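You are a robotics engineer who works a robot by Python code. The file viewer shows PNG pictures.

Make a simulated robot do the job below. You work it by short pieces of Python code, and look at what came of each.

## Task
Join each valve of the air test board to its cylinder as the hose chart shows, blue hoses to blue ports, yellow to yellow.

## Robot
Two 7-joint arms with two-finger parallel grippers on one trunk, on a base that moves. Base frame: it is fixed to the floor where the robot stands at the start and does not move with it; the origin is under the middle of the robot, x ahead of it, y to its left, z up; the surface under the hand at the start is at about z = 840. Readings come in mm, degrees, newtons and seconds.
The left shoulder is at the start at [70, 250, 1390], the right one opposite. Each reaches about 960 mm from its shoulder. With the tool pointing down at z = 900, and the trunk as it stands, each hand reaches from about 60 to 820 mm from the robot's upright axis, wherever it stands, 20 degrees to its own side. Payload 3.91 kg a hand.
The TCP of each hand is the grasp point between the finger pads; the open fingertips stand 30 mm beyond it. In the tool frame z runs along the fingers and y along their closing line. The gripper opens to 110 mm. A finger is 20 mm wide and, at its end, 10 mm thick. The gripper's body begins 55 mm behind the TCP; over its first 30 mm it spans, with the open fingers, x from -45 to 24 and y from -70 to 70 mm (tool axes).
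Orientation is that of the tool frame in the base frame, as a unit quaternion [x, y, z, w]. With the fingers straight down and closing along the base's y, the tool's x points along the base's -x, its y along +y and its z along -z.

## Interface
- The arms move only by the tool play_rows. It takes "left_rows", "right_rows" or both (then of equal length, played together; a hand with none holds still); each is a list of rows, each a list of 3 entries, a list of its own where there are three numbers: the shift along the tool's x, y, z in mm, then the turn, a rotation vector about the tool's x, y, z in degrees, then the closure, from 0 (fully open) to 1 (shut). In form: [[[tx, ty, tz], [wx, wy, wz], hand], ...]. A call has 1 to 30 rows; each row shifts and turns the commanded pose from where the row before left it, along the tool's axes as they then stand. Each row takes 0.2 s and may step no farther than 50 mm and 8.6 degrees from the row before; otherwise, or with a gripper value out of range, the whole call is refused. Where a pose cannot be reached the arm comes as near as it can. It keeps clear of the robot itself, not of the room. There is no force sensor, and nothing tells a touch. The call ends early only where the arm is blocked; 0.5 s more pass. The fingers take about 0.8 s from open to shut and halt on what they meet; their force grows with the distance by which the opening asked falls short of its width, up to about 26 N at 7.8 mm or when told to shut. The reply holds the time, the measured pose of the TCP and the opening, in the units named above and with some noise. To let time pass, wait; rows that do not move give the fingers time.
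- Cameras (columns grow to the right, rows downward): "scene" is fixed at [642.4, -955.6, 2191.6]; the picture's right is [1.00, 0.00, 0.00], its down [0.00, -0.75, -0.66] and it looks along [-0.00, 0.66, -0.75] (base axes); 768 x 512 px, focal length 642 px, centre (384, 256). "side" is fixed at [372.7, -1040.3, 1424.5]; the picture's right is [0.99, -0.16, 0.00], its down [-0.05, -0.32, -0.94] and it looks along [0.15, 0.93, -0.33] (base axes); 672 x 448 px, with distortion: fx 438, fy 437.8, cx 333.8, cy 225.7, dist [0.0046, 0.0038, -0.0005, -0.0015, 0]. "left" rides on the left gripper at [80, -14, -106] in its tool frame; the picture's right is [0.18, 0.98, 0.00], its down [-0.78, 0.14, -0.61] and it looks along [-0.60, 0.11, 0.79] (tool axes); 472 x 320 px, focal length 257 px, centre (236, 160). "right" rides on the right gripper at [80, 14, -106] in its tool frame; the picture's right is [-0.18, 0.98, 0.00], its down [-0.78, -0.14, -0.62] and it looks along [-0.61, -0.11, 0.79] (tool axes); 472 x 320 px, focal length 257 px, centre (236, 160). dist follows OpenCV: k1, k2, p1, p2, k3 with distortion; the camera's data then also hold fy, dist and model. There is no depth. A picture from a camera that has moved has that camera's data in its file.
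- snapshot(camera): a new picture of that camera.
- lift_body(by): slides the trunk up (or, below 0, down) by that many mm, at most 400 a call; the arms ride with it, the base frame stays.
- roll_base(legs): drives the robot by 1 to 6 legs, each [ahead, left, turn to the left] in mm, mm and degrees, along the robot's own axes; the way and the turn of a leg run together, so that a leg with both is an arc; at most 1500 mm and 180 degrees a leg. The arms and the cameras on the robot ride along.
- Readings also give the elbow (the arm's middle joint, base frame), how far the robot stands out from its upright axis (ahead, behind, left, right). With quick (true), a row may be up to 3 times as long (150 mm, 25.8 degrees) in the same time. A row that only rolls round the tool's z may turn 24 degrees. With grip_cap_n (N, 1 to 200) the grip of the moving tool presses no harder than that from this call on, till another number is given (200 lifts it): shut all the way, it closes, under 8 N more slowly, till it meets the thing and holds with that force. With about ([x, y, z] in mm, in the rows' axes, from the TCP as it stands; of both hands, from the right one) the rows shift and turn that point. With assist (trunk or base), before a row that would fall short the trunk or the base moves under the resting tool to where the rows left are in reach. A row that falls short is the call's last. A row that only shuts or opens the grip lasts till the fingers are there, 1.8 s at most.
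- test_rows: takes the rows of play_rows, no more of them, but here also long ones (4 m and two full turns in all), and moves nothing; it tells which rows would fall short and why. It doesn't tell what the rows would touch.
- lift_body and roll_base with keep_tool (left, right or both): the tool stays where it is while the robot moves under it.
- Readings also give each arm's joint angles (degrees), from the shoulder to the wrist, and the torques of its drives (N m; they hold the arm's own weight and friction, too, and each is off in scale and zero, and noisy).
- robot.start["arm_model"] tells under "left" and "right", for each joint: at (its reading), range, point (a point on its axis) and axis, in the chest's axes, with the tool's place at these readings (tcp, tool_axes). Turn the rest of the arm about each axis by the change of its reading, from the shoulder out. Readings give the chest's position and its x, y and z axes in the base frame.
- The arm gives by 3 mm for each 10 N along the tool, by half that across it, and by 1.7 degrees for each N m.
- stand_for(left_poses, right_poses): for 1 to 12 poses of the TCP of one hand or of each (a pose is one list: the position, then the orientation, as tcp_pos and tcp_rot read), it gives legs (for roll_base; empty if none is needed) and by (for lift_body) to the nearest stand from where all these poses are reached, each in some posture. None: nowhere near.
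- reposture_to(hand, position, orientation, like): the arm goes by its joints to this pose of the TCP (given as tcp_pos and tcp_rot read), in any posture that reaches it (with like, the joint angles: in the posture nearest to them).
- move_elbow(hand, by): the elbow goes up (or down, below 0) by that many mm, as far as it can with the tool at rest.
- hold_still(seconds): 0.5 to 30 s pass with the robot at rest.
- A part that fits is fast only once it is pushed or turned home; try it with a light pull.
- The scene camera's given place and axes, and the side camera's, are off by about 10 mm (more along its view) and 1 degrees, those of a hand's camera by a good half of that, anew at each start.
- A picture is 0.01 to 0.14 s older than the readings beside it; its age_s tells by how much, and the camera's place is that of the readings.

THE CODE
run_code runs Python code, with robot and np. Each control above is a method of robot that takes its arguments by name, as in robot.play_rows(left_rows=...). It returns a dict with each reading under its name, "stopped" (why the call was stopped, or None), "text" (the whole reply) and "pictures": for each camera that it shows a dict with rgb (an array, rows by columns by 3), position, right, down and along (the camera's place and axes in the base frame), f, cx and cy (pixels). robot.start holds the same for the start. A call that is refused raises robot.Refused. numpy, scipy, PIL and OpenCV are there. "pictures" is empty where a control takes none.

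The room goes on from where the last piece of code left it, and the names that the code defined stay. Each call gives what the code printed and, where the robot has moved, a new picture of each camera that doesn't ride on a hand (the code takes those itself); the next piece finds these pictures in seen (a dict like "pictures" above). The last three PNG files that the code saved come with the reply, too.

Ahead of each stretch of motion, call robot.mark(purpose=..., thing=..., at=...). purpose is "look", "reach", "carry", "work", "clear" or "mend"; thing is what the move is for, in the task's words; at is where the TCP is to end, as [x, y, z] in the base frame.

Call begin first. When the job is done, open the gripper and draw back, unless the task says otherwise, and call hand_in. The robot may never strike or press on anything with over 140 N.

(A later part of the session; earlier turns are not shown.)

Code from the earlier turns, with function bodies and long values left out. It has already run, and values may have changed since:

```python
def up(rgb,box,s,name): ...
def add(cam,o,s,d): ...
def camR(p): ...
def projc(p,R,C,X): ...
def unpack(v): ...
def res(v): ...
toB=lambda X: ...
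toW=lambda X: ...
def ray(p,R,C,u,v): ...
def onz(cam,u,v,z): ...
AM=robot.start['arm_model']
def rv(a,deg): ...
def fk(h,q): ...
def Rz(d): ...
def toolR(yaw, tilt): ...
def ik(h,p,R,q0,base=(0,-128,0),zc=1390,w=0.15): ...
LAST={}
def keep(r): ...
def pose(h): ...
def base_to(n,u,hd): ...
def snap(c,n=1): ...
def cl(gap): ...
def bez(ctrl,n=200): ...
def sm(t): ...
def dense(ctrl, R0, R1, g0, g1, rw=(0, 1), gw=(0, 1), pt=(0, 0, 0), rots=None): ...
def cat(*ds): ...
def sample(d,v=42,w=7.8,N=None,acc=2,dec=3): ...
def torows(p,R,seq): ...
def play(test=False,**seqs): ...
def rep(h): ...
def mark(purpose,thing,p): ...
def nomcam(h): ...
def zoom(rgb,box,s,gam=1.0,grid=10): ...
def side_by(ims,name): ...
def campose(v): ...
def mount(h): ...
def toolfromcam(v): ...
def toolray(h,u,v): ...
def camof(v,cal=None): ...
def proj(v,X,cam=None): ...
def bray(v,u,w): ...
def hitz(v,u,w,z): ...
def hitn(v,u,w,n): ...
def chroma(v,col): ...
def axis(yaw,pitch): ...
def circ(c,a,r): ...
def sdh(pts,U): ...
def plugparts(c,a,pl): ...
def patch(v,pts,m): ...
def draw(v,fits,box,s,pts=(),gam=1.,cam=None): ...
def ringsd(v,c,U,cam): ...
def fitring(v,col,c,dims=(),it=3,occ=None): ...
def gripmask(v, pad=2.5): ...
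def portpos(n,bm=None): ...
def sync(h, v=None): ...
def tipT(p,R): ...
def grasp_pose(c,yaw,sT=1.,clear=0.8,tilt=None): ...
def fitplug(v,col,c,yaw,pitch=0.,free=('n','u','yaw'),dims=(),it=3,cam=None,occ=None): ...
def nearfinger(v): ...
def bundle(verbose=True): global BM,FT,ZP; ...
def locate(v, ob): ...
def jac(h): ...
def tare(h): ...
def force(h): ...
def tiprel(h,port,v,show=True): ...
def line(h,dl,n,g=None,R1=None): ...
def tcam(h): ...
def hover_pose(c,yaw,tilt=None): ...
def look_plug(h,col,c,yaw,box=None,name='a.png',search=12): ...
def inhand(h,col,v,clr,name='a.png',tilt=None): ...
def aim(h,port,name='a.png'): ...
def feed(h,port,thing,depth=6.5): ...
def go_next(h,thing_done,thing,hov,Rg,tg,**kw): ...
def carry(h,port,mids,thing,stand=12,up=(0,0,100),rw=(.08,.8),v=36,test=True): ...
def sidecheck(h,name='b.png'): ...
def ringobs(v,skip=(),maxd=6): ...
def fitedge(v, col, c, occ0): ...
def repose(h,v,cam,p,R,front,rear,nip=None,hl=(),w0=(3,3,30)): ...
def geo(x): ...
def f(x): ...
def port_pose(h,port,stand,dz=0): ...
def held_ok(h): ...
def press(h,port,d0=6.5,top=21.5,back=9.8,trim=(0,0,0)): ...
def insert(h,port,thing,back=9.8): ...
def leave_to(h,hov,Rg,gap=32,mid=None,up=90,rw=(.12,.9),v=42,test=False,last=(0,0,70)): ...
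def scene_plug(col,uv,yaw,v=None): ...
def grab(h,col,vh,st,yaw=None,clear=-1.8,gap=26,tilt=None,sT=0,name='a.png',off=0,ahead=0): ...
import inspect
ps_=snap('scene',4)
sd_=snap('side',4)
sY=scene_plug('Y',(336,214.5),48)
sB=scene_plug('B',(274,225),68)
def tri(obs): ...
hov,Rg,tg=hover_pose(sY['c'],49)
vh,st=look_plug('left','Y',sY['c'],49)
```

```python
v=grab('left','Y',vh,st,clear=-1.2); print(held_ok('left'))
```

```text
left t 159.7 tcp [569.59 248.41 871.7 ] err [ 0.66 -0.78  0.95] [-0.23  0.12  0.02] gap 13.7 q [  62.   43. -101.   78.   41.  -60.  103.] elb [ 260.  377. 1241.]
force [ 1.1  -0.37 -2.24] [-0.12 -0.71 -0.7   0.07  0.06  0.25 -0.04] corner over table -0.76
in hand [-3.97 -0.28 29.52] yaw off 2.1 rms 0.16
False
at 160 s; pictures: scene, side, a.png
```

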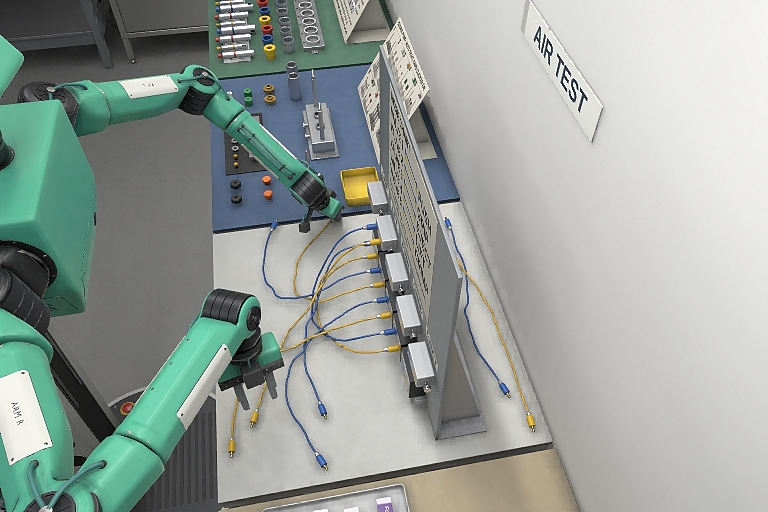

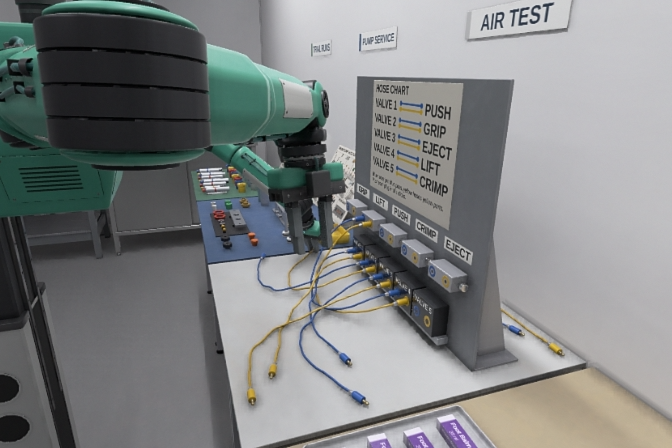

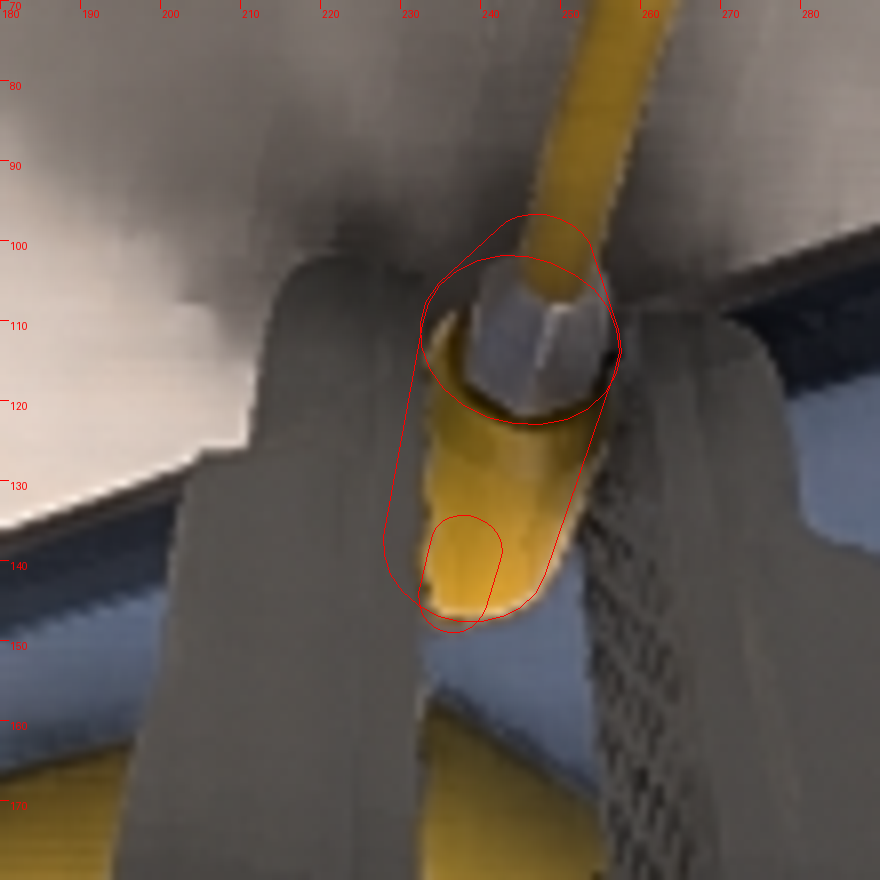

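```python
v=carry('left','GRIPy',[[520,190,1020],[520,115,1058]],'yellow hose of valve 2 to the GRIP cylinder',up=(-15,-10,80),v=32)
sidecheck('left')
ps_=snap('scene',3); zoom(ps_['rgb'],(230,170,420,370),6,.8).save('c.png')
```

```text
12 rows: every row is in reach
left t 162.5 tcp [ 603.6   107.62 1046.6 ] err [-0.63  0.96 -1.02] [-0.51 -0.07 -0.17] gap 13.7 q [  79.   44. -101.   95.   54.  -57.   64.] elb [ 287.  383. 1333.]
tip-port [-14.9    1.12  -1.06] axis [ 1.   -0.01  0.  ] rings 4 0.4 [-0.13 -0.84 -0.53]
at 163 s; pictures: scene, side, a.png, b.png, c.png
```

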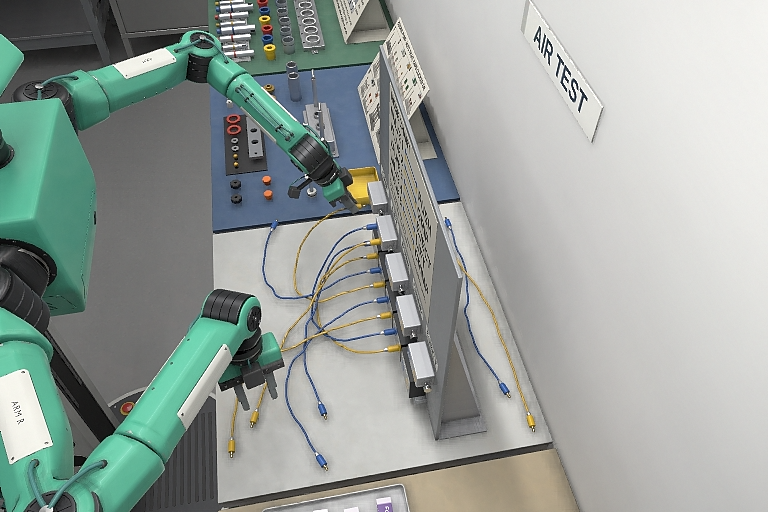

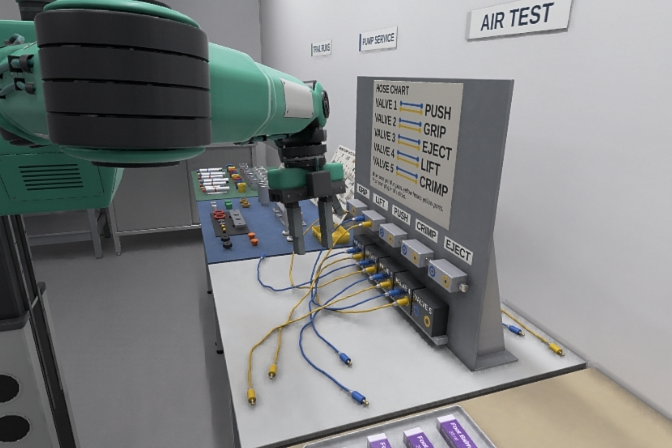

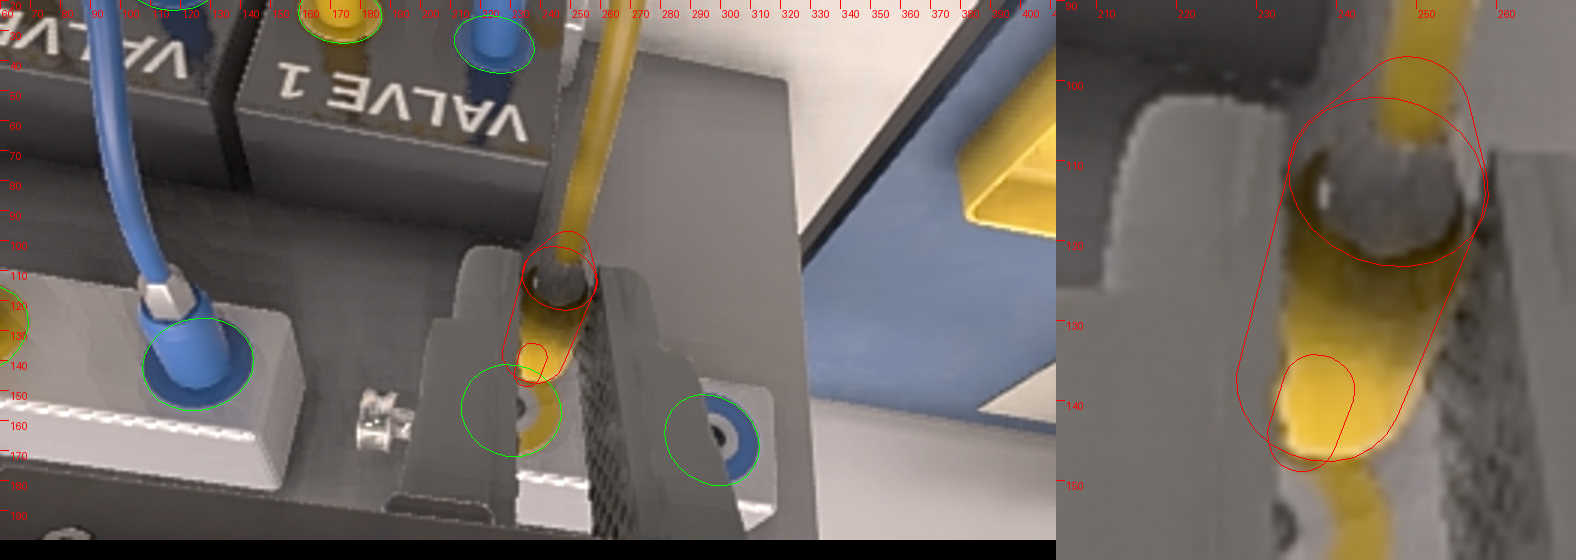

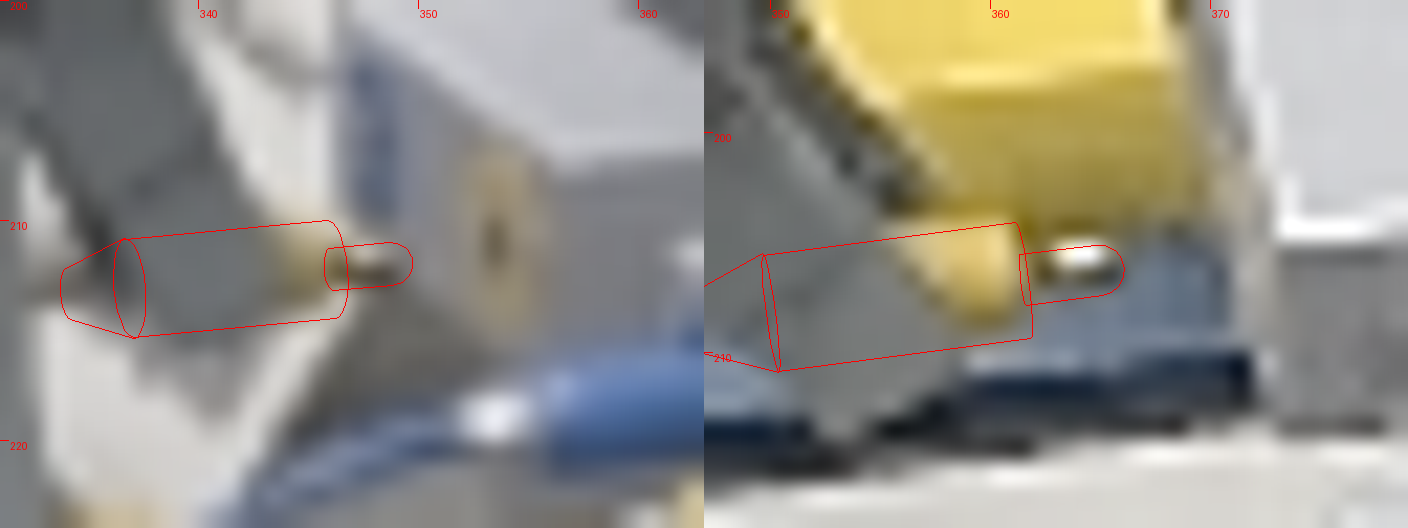

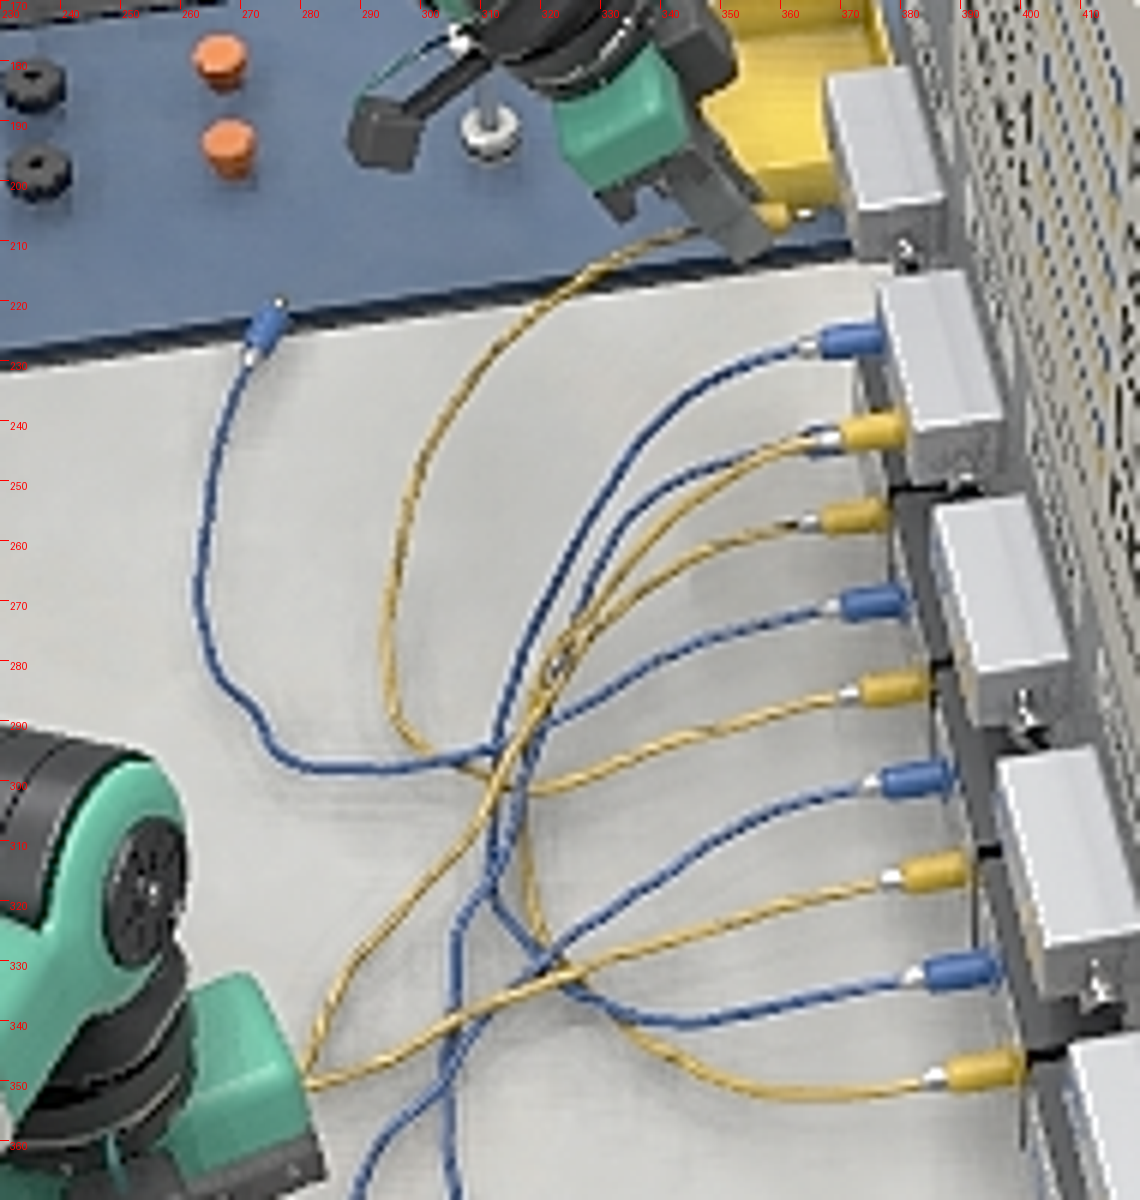

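```python
ok=insert('left','GRIPy','yellow hose of valve 2 into the GRIP yellow port')
ps_=snap('scene',4); sB=scene_plug('B',(274,225),66)
```

```text
left t 163.7 tcp [ 621.97  105.19 1049.1 ] err [-0.76 -1.37  1.48] [0.26 0.08 0.14] gap 13.7 q [  80.   41. -100.   91.   56.  -58.   62.] elb [ 294.  369. 1332.]
tip-port [ 4.31 -0.22  0.18] axis [ 1. -0. -0.] rings 3 0.37 [ 1.09 -0.44 -1.75]
force [ 4.82 -0.5  -0.9 ]
left t 165.1 tcp [ 630.36  105.45 1048.7 ] err [ 4.33 -1.2   1.19] [ 0.45 -0.3   0.2 ] gap 13.7 q [  79.   41. -100.   90.   55.  -57.   62.] elb [ 300.  367. 1329.]
tip-port [12.93 -0.25  0.13] axis [ 1.   -0.    0.01] rings 3 0.31 [ 0.31 -1.11  0.01]
force [-5.85 -1.78  0.42]
HOME
scene plug [396.41 255.73 847.62] 63.5 0.23
at 165 s; pictures: scene, side, c.png
```

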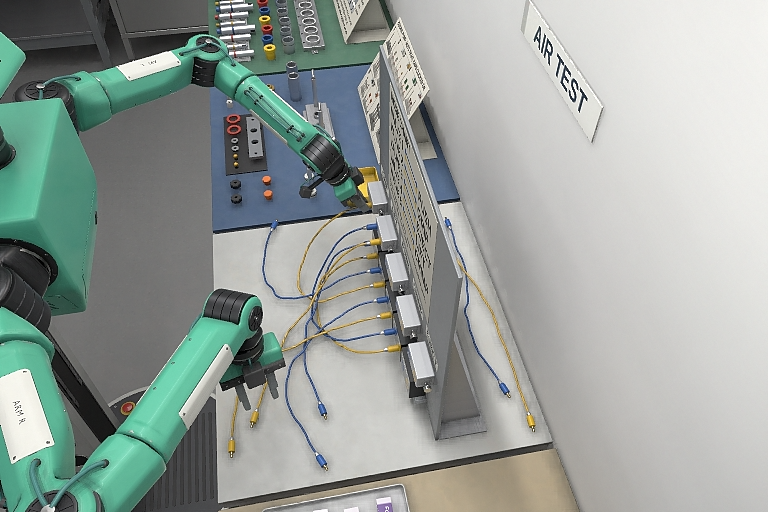

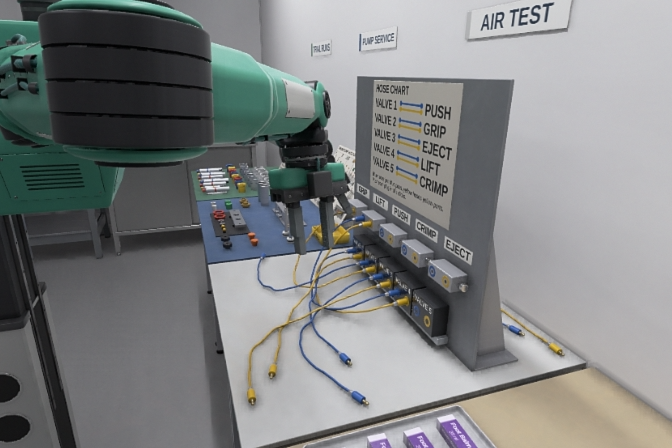

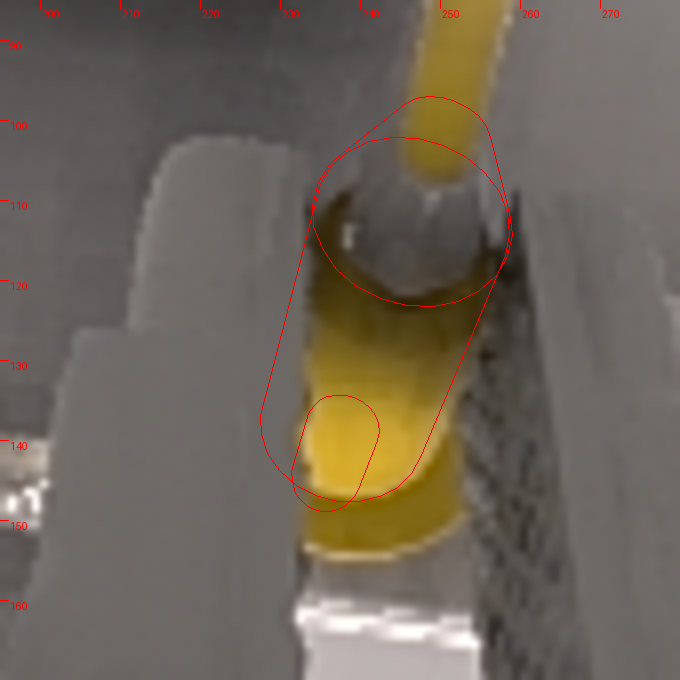

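```python
hov,Rg,tg=hover_pose(sB['c'],65)
go_next('left','yellow plug in the GRIP port','free end of the blue hose of valve 2',hov,Rg,tg,gap=32,mid=[[450,200,1100]],up=80)
vh,st=look_plug('left','B',sB['c'],65)
```

```text
13 rows: every row is in reach
left t 166.2 tcp [ 626.74  105.11 1049.7 ] err [ 0.71 -1.54  2.19] [0.51 0.06 0.08] gap 27.7 q [  79.   41. -100.   90.   56.  -58.   62.] elb [ 298.  367. 1330.]
left t 169.1 tcp [386.87 236.61 919.8 ] err [-0.62 -0.01  2.05] [0.15 0.05 0.24] gap 31.7 q [  62.   56. -104.  111.   37.  -82.  137.] elb [ 195.  441. 1271.]
plug [398.66 256.26 847.62] 64.8 0.16
at 169 s; pictures: scene, side, a.png
```

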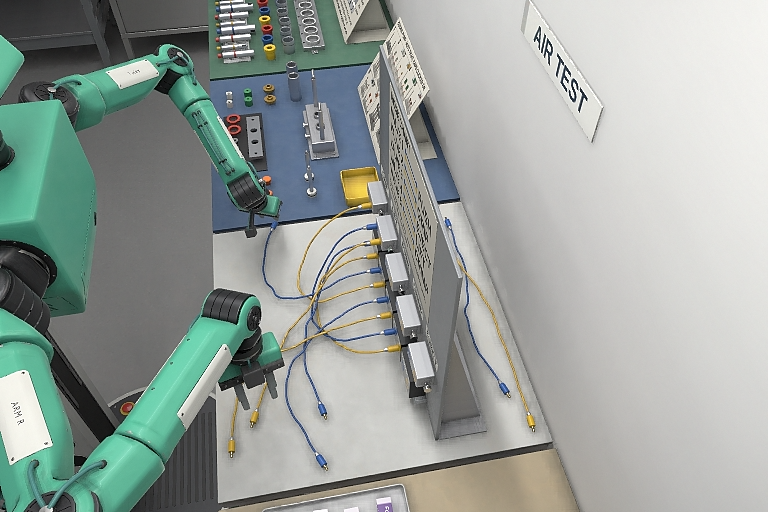

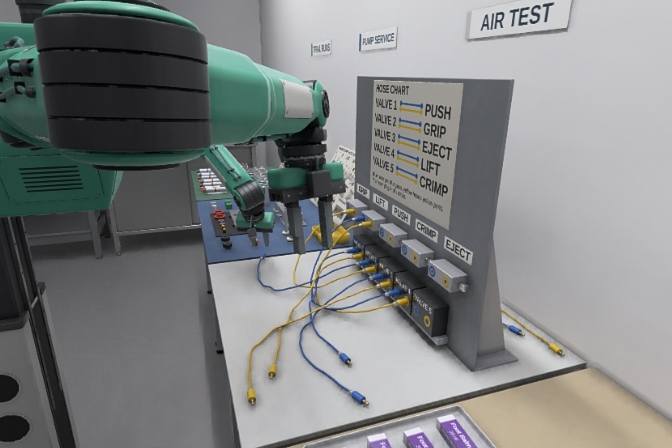

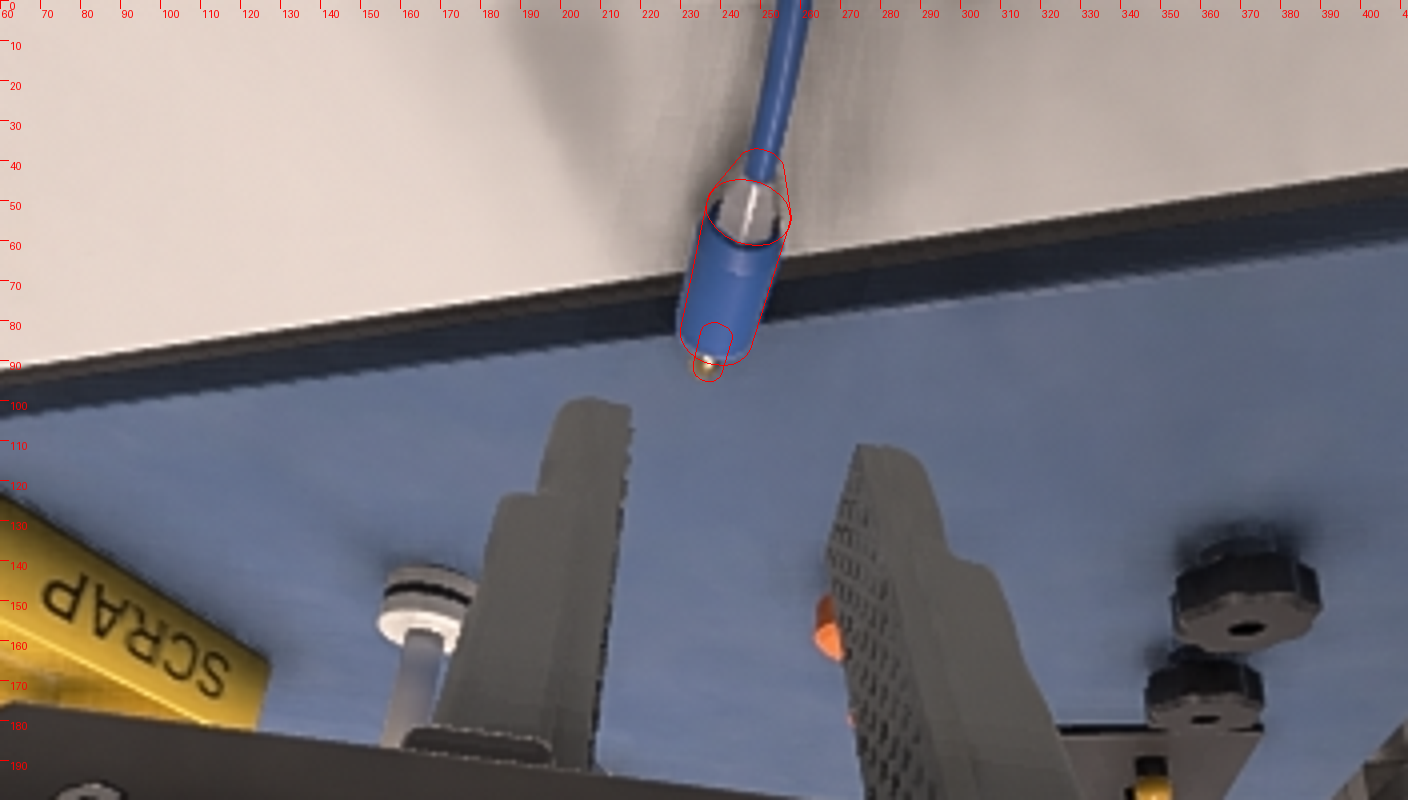

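```python
v=grab('left','B',vh,st,clear=-1.5,sT=1.5); print(held_ok('left'))
```

```text
left t 171.0 tcp [390.68 242.81 870.6 ] err [-2.04 -1.49  0.15] [ 0.14  0.01 -0.03] gap 13.8 q [  58.   53. -106.  104.   34.  -76.  138.] elb [ 201.  429. 1250.]
force [ 2.26 -1.34 -6.56] [-0.07 -1.04 -0.54 -0.72  0.08  0.93  0.02] corner over table -0.97
in hand [ 1.73  0.56 25.83] yaw off 3.4 rms 0.17
False
at 171 s; pictures: scene, side, a.png
```

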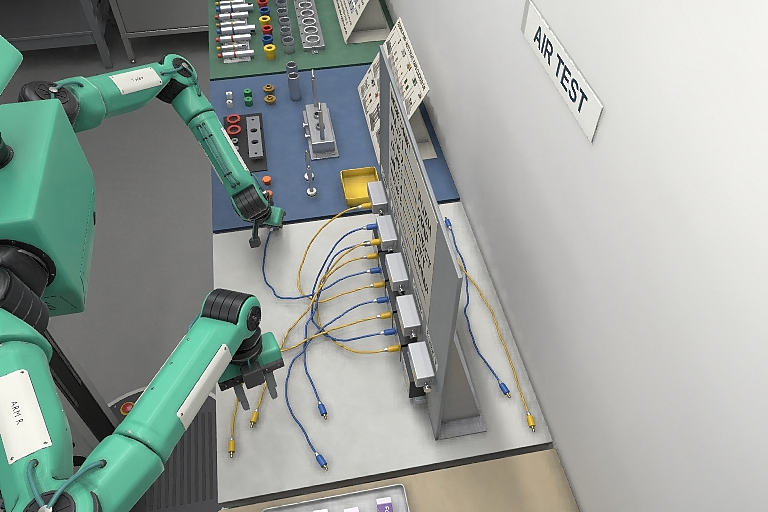

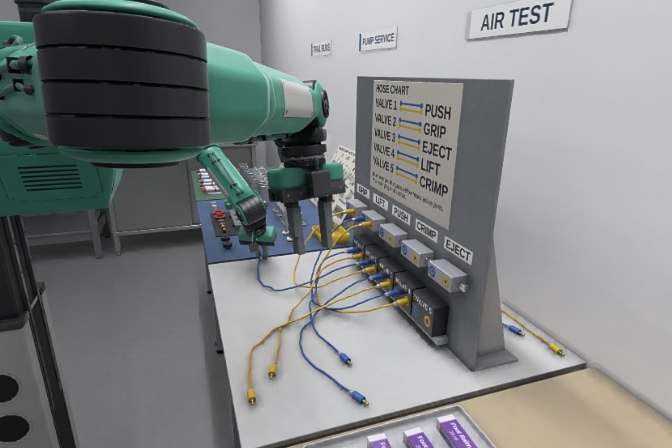

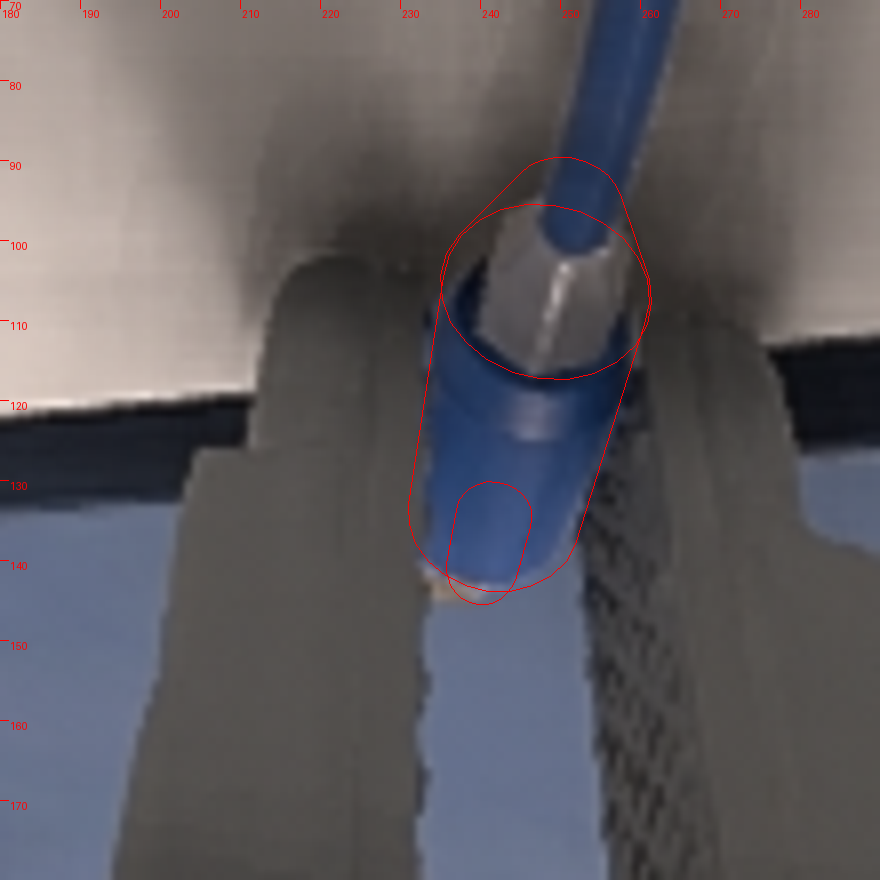

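```python
v=carry('left','GRIPb',[[420,205,1020],[510,165,1058]],'blue hose of valve 2 to the GRIP cylinder',up=(0,-10,80),v=32)
sidecheck('left')
ps_=snap('scene',3); zoom(ps_['rgb'],(230,170,420,370),6,.8).save('c.png')
```

```text
14 rows: every row is in reach
left t 174.2 tcp [ 612.02  155.19 1045.8 ] err [ 0.88 -3.59 -1.15] [ 0.21  0.16 -0.22] gap 13.8 q [  82.   47. -105.   93.   57.  -53.   60.] elb [ 273.  398. 1348.]
tip-port [-11.75  -3.67  -2.55] axis [ 1.   -0.01 -0.  ] rings 2 0.47 [ 0.7  -0.99 -1.28]
at 174 s; pictures: scene, side, a.png, b.png, c.png
```

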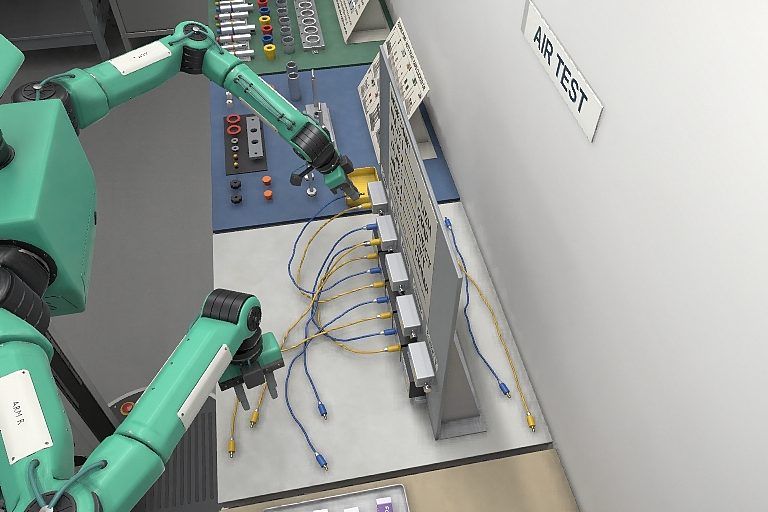

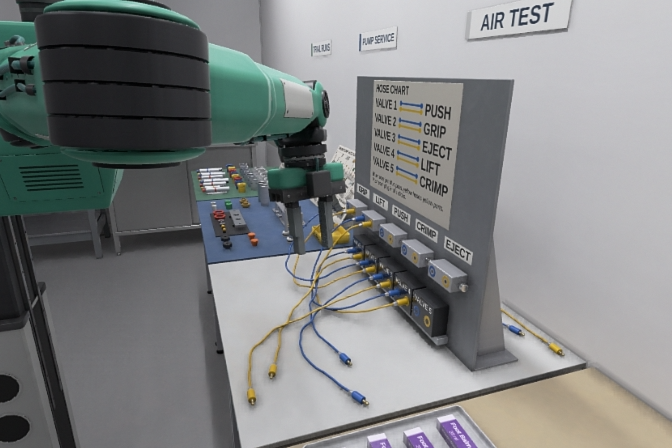

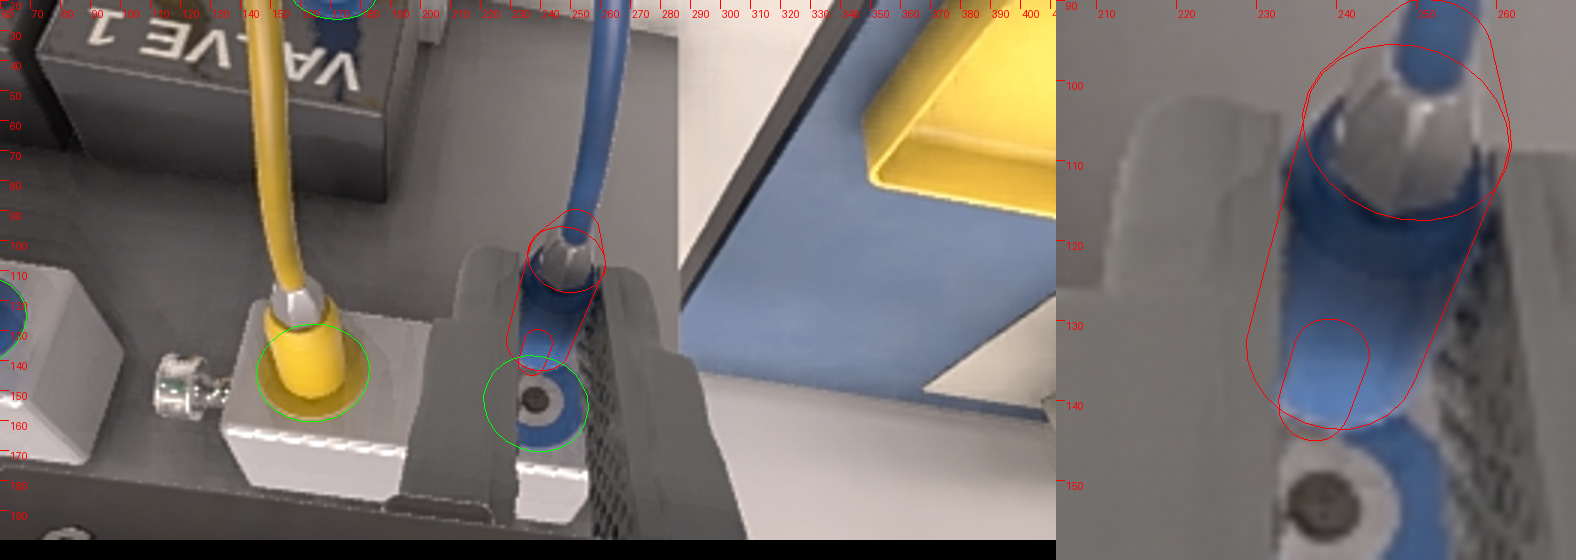

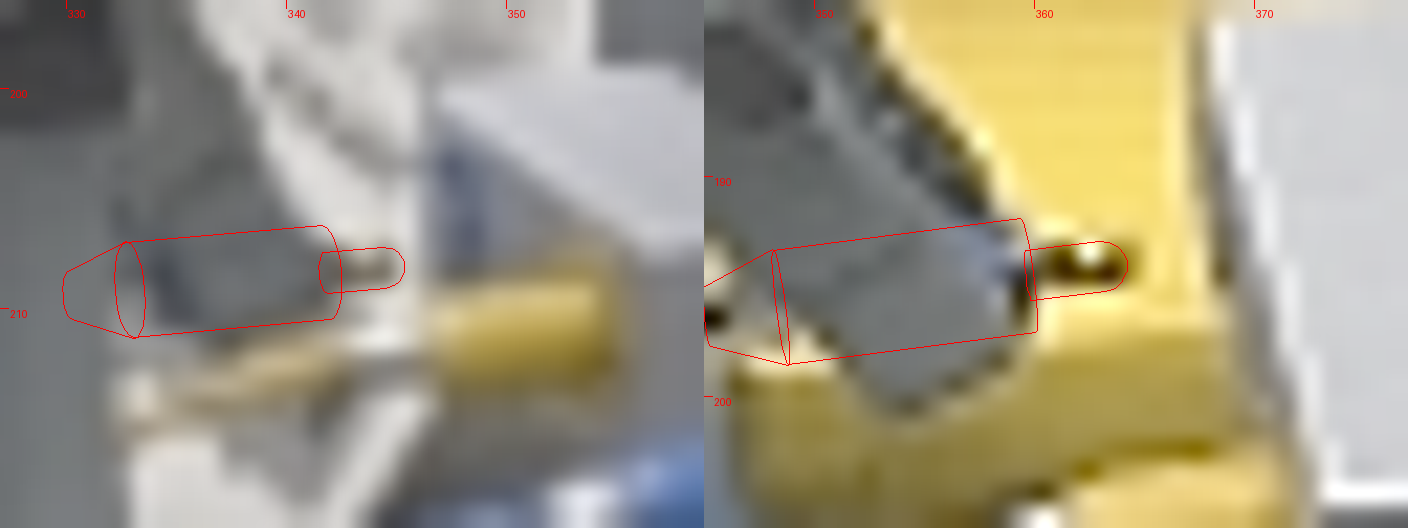

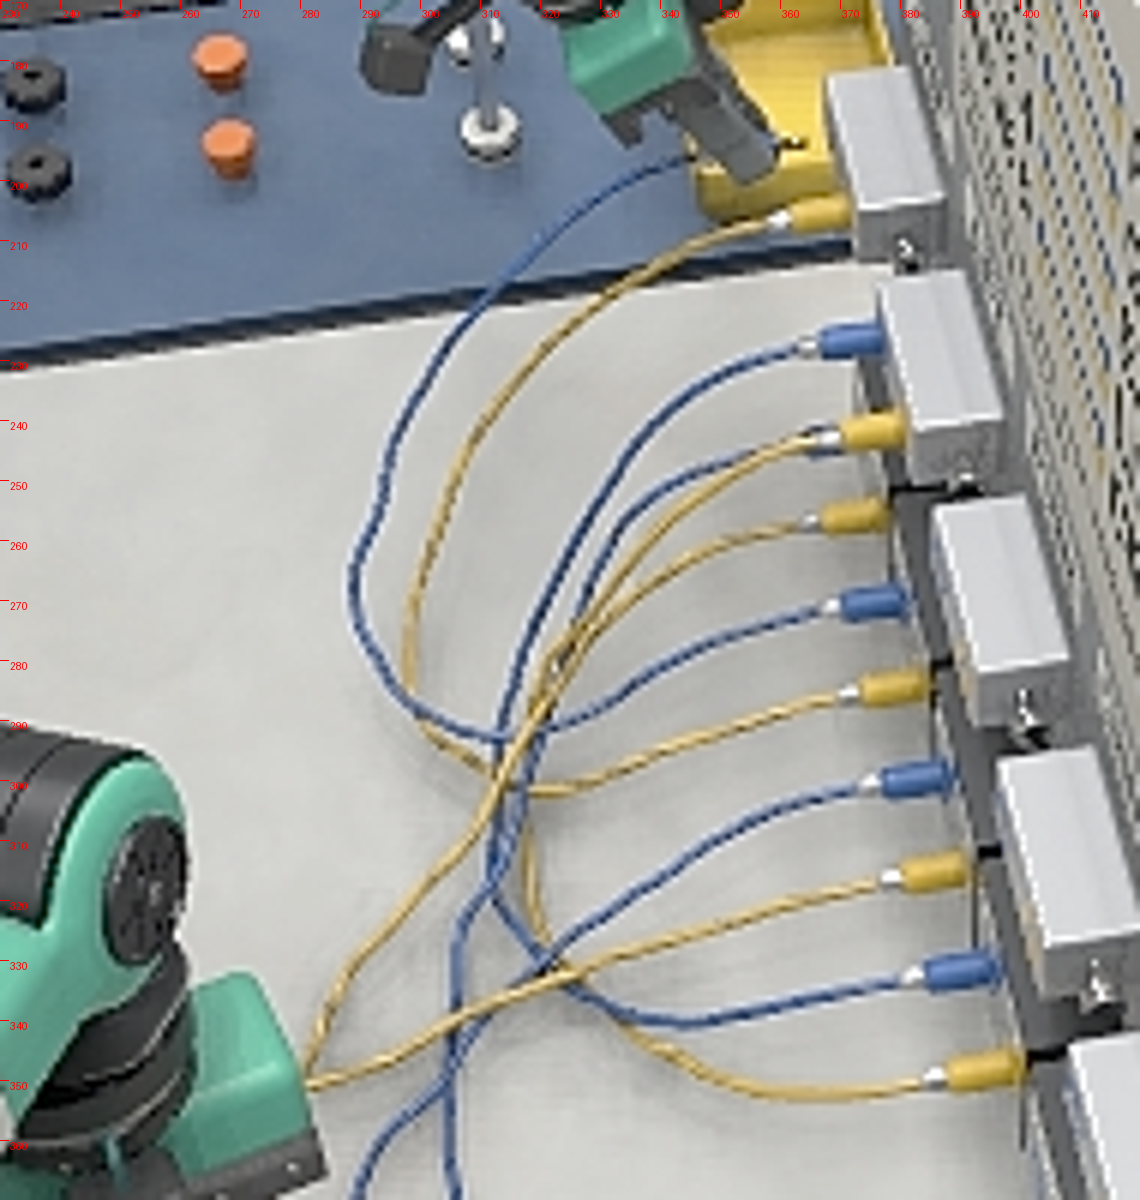

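```python
ok=insert('left','GRIPb','blue hose of valve 2 into the GRIP blue port')
ps_=snap('scene',4); zoom(ps_['rgb'],(200,150,600,512),3,.8).save('a.png')
```

```text
left t 175.4 tcp [ 628.43  158.62 1050.4 ] err [-1.21 -0.06  3.45] [-0.38  0.1  -0.25] gap 13.8 q [  82.   46. -105.   90.   60.  -52.   57.] elb [ 277.  395. 1349.]
tip-port [ 4.42 -0.42  0.9 ] axis [ 1.   -0.01 -0.  ] rings 2 0.42 [ 0.8  -1.57 -1.7 ]
force [2.35 0.89 2.37]
left t 176.9 tcp [ 635.78  158.16 1049.  ] err [ 2.83 -0.72  2.59] [-0.27 -0.16 -0.33] gap 13.8 q [  82.   45. -104.   89.   60.  -52.   57.] elb [ 282.  392. 1343.]
tip-port [12.81 -0.56  0.04] axis [ 1.   -0.01  0.  ] rings 1 0.19 [-1.65 -0.77 -0.55]
force [-3.61  2.81  1.78]
HOME
at 177 s; pictures: scene, side, c.png, a.png
```

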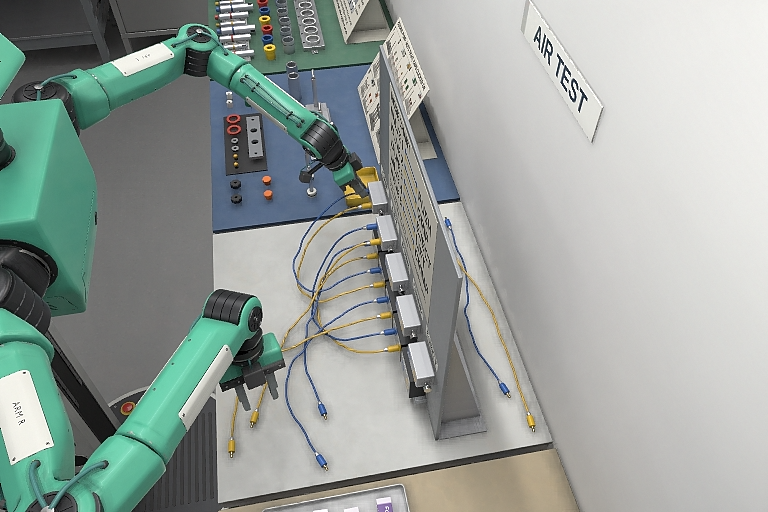

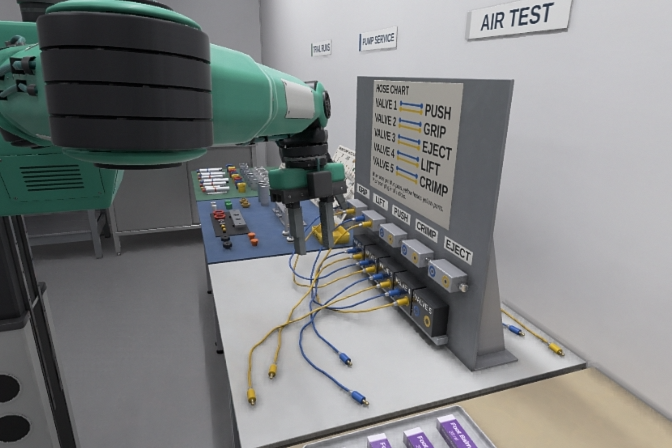

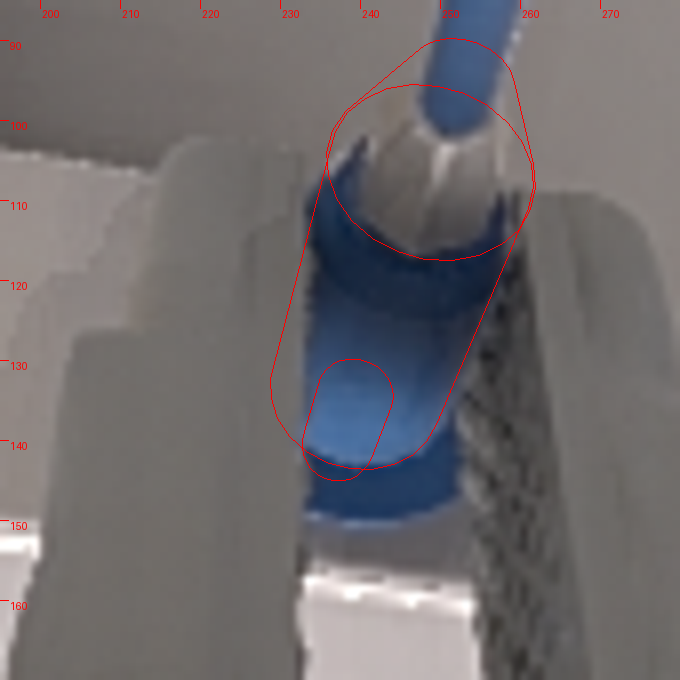

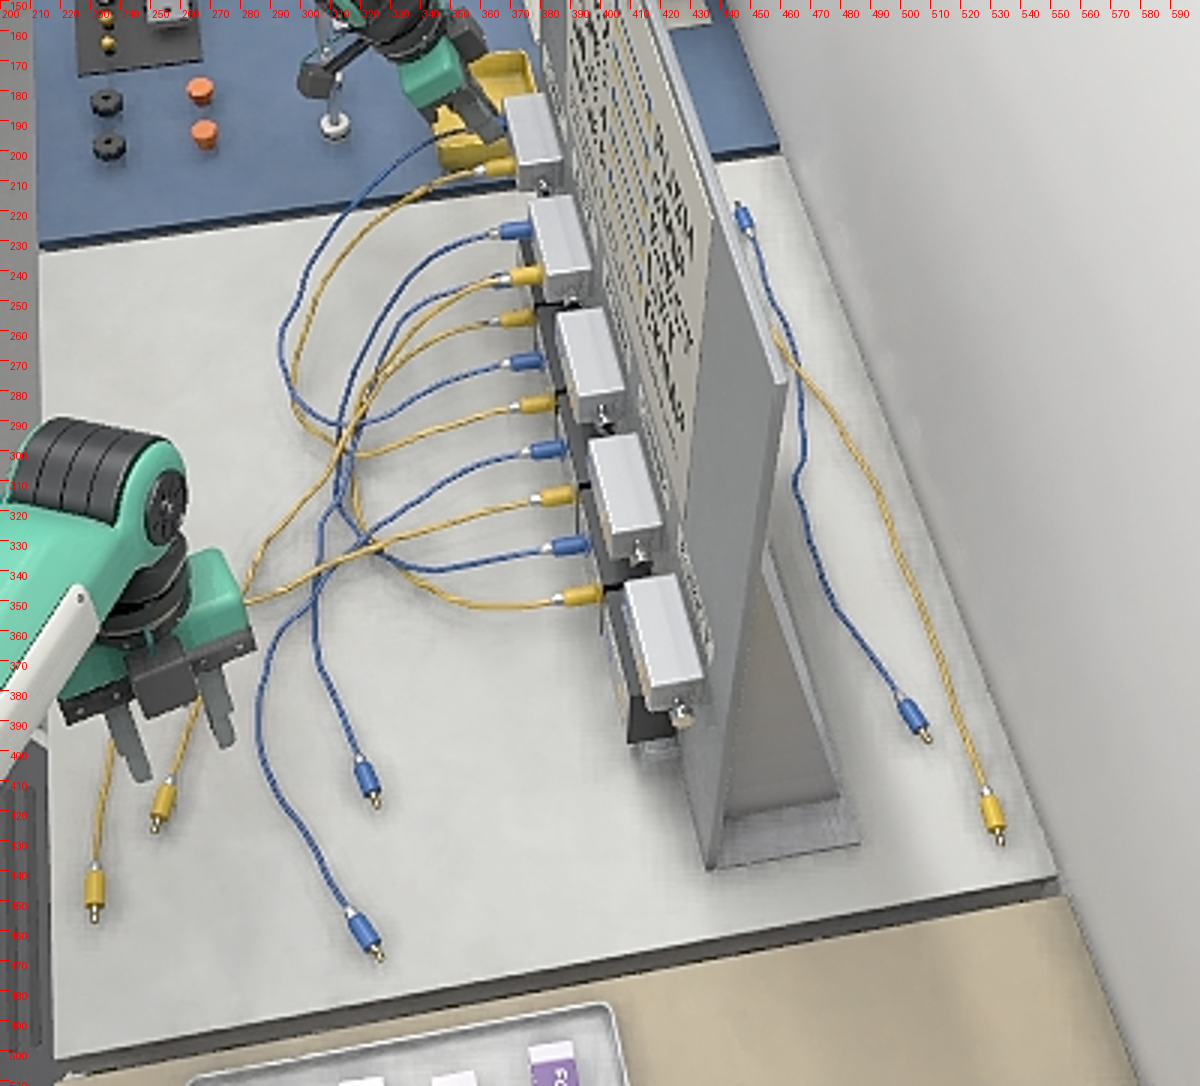

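```python
ps_=snap('scene',6); sd_=snap('side',6)
zoom(ps_['rgb'],(270,265,370,375),12,.8).save('a.png')
zoom(sd_['rgb'],(270,260,370,350),12,.8).save('b.png')
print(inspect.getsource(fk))
for h in('left','right'):
    for k,v_ in AM[h].items(): print(h,k,np.round(np.array(v_),2).tolist() if not isinstance(v_,(str,dict)) else v_)
print({k:v_ for k,v_ in LAST.items() if k not in('text','pictures')})
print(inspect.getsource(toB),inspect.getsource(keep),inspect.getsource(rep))
```

```text
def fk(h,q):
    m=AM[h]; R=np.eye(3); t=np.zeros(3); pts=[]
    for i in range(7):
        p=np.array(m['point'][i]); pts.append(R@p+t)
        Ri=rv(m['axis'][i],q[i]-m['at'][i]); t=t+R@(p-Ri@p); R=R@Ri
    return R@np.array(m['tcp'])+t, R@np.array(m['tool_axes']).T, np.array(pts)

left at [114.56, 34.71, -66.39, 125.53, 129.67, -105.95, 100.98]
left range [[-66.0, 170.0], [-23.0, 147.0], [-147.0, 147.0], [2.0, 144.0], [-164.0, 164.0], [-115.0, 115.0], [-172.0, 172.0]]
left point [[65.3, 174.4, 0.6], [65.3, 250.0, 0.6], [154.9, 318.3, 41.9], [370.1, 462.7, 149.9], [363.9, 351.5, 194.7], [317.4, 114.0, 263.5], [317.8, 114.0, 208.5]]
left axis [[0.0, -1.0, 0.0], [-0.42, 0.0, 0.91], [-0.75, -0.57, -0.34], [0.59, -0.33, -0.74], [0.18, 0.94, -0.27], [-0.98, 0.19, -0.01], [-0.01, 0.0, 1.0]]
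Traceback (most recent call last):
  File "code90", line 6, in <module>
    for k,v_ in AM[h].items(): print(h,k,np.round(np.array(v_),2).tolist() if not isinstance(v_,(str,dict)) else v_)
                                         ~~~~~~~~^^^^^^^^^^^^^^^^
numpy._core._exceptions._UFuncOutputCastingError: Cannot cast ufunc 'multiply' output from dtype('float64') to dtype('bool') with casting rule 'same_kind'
at 177 s; pictures: a.png, b.png
```

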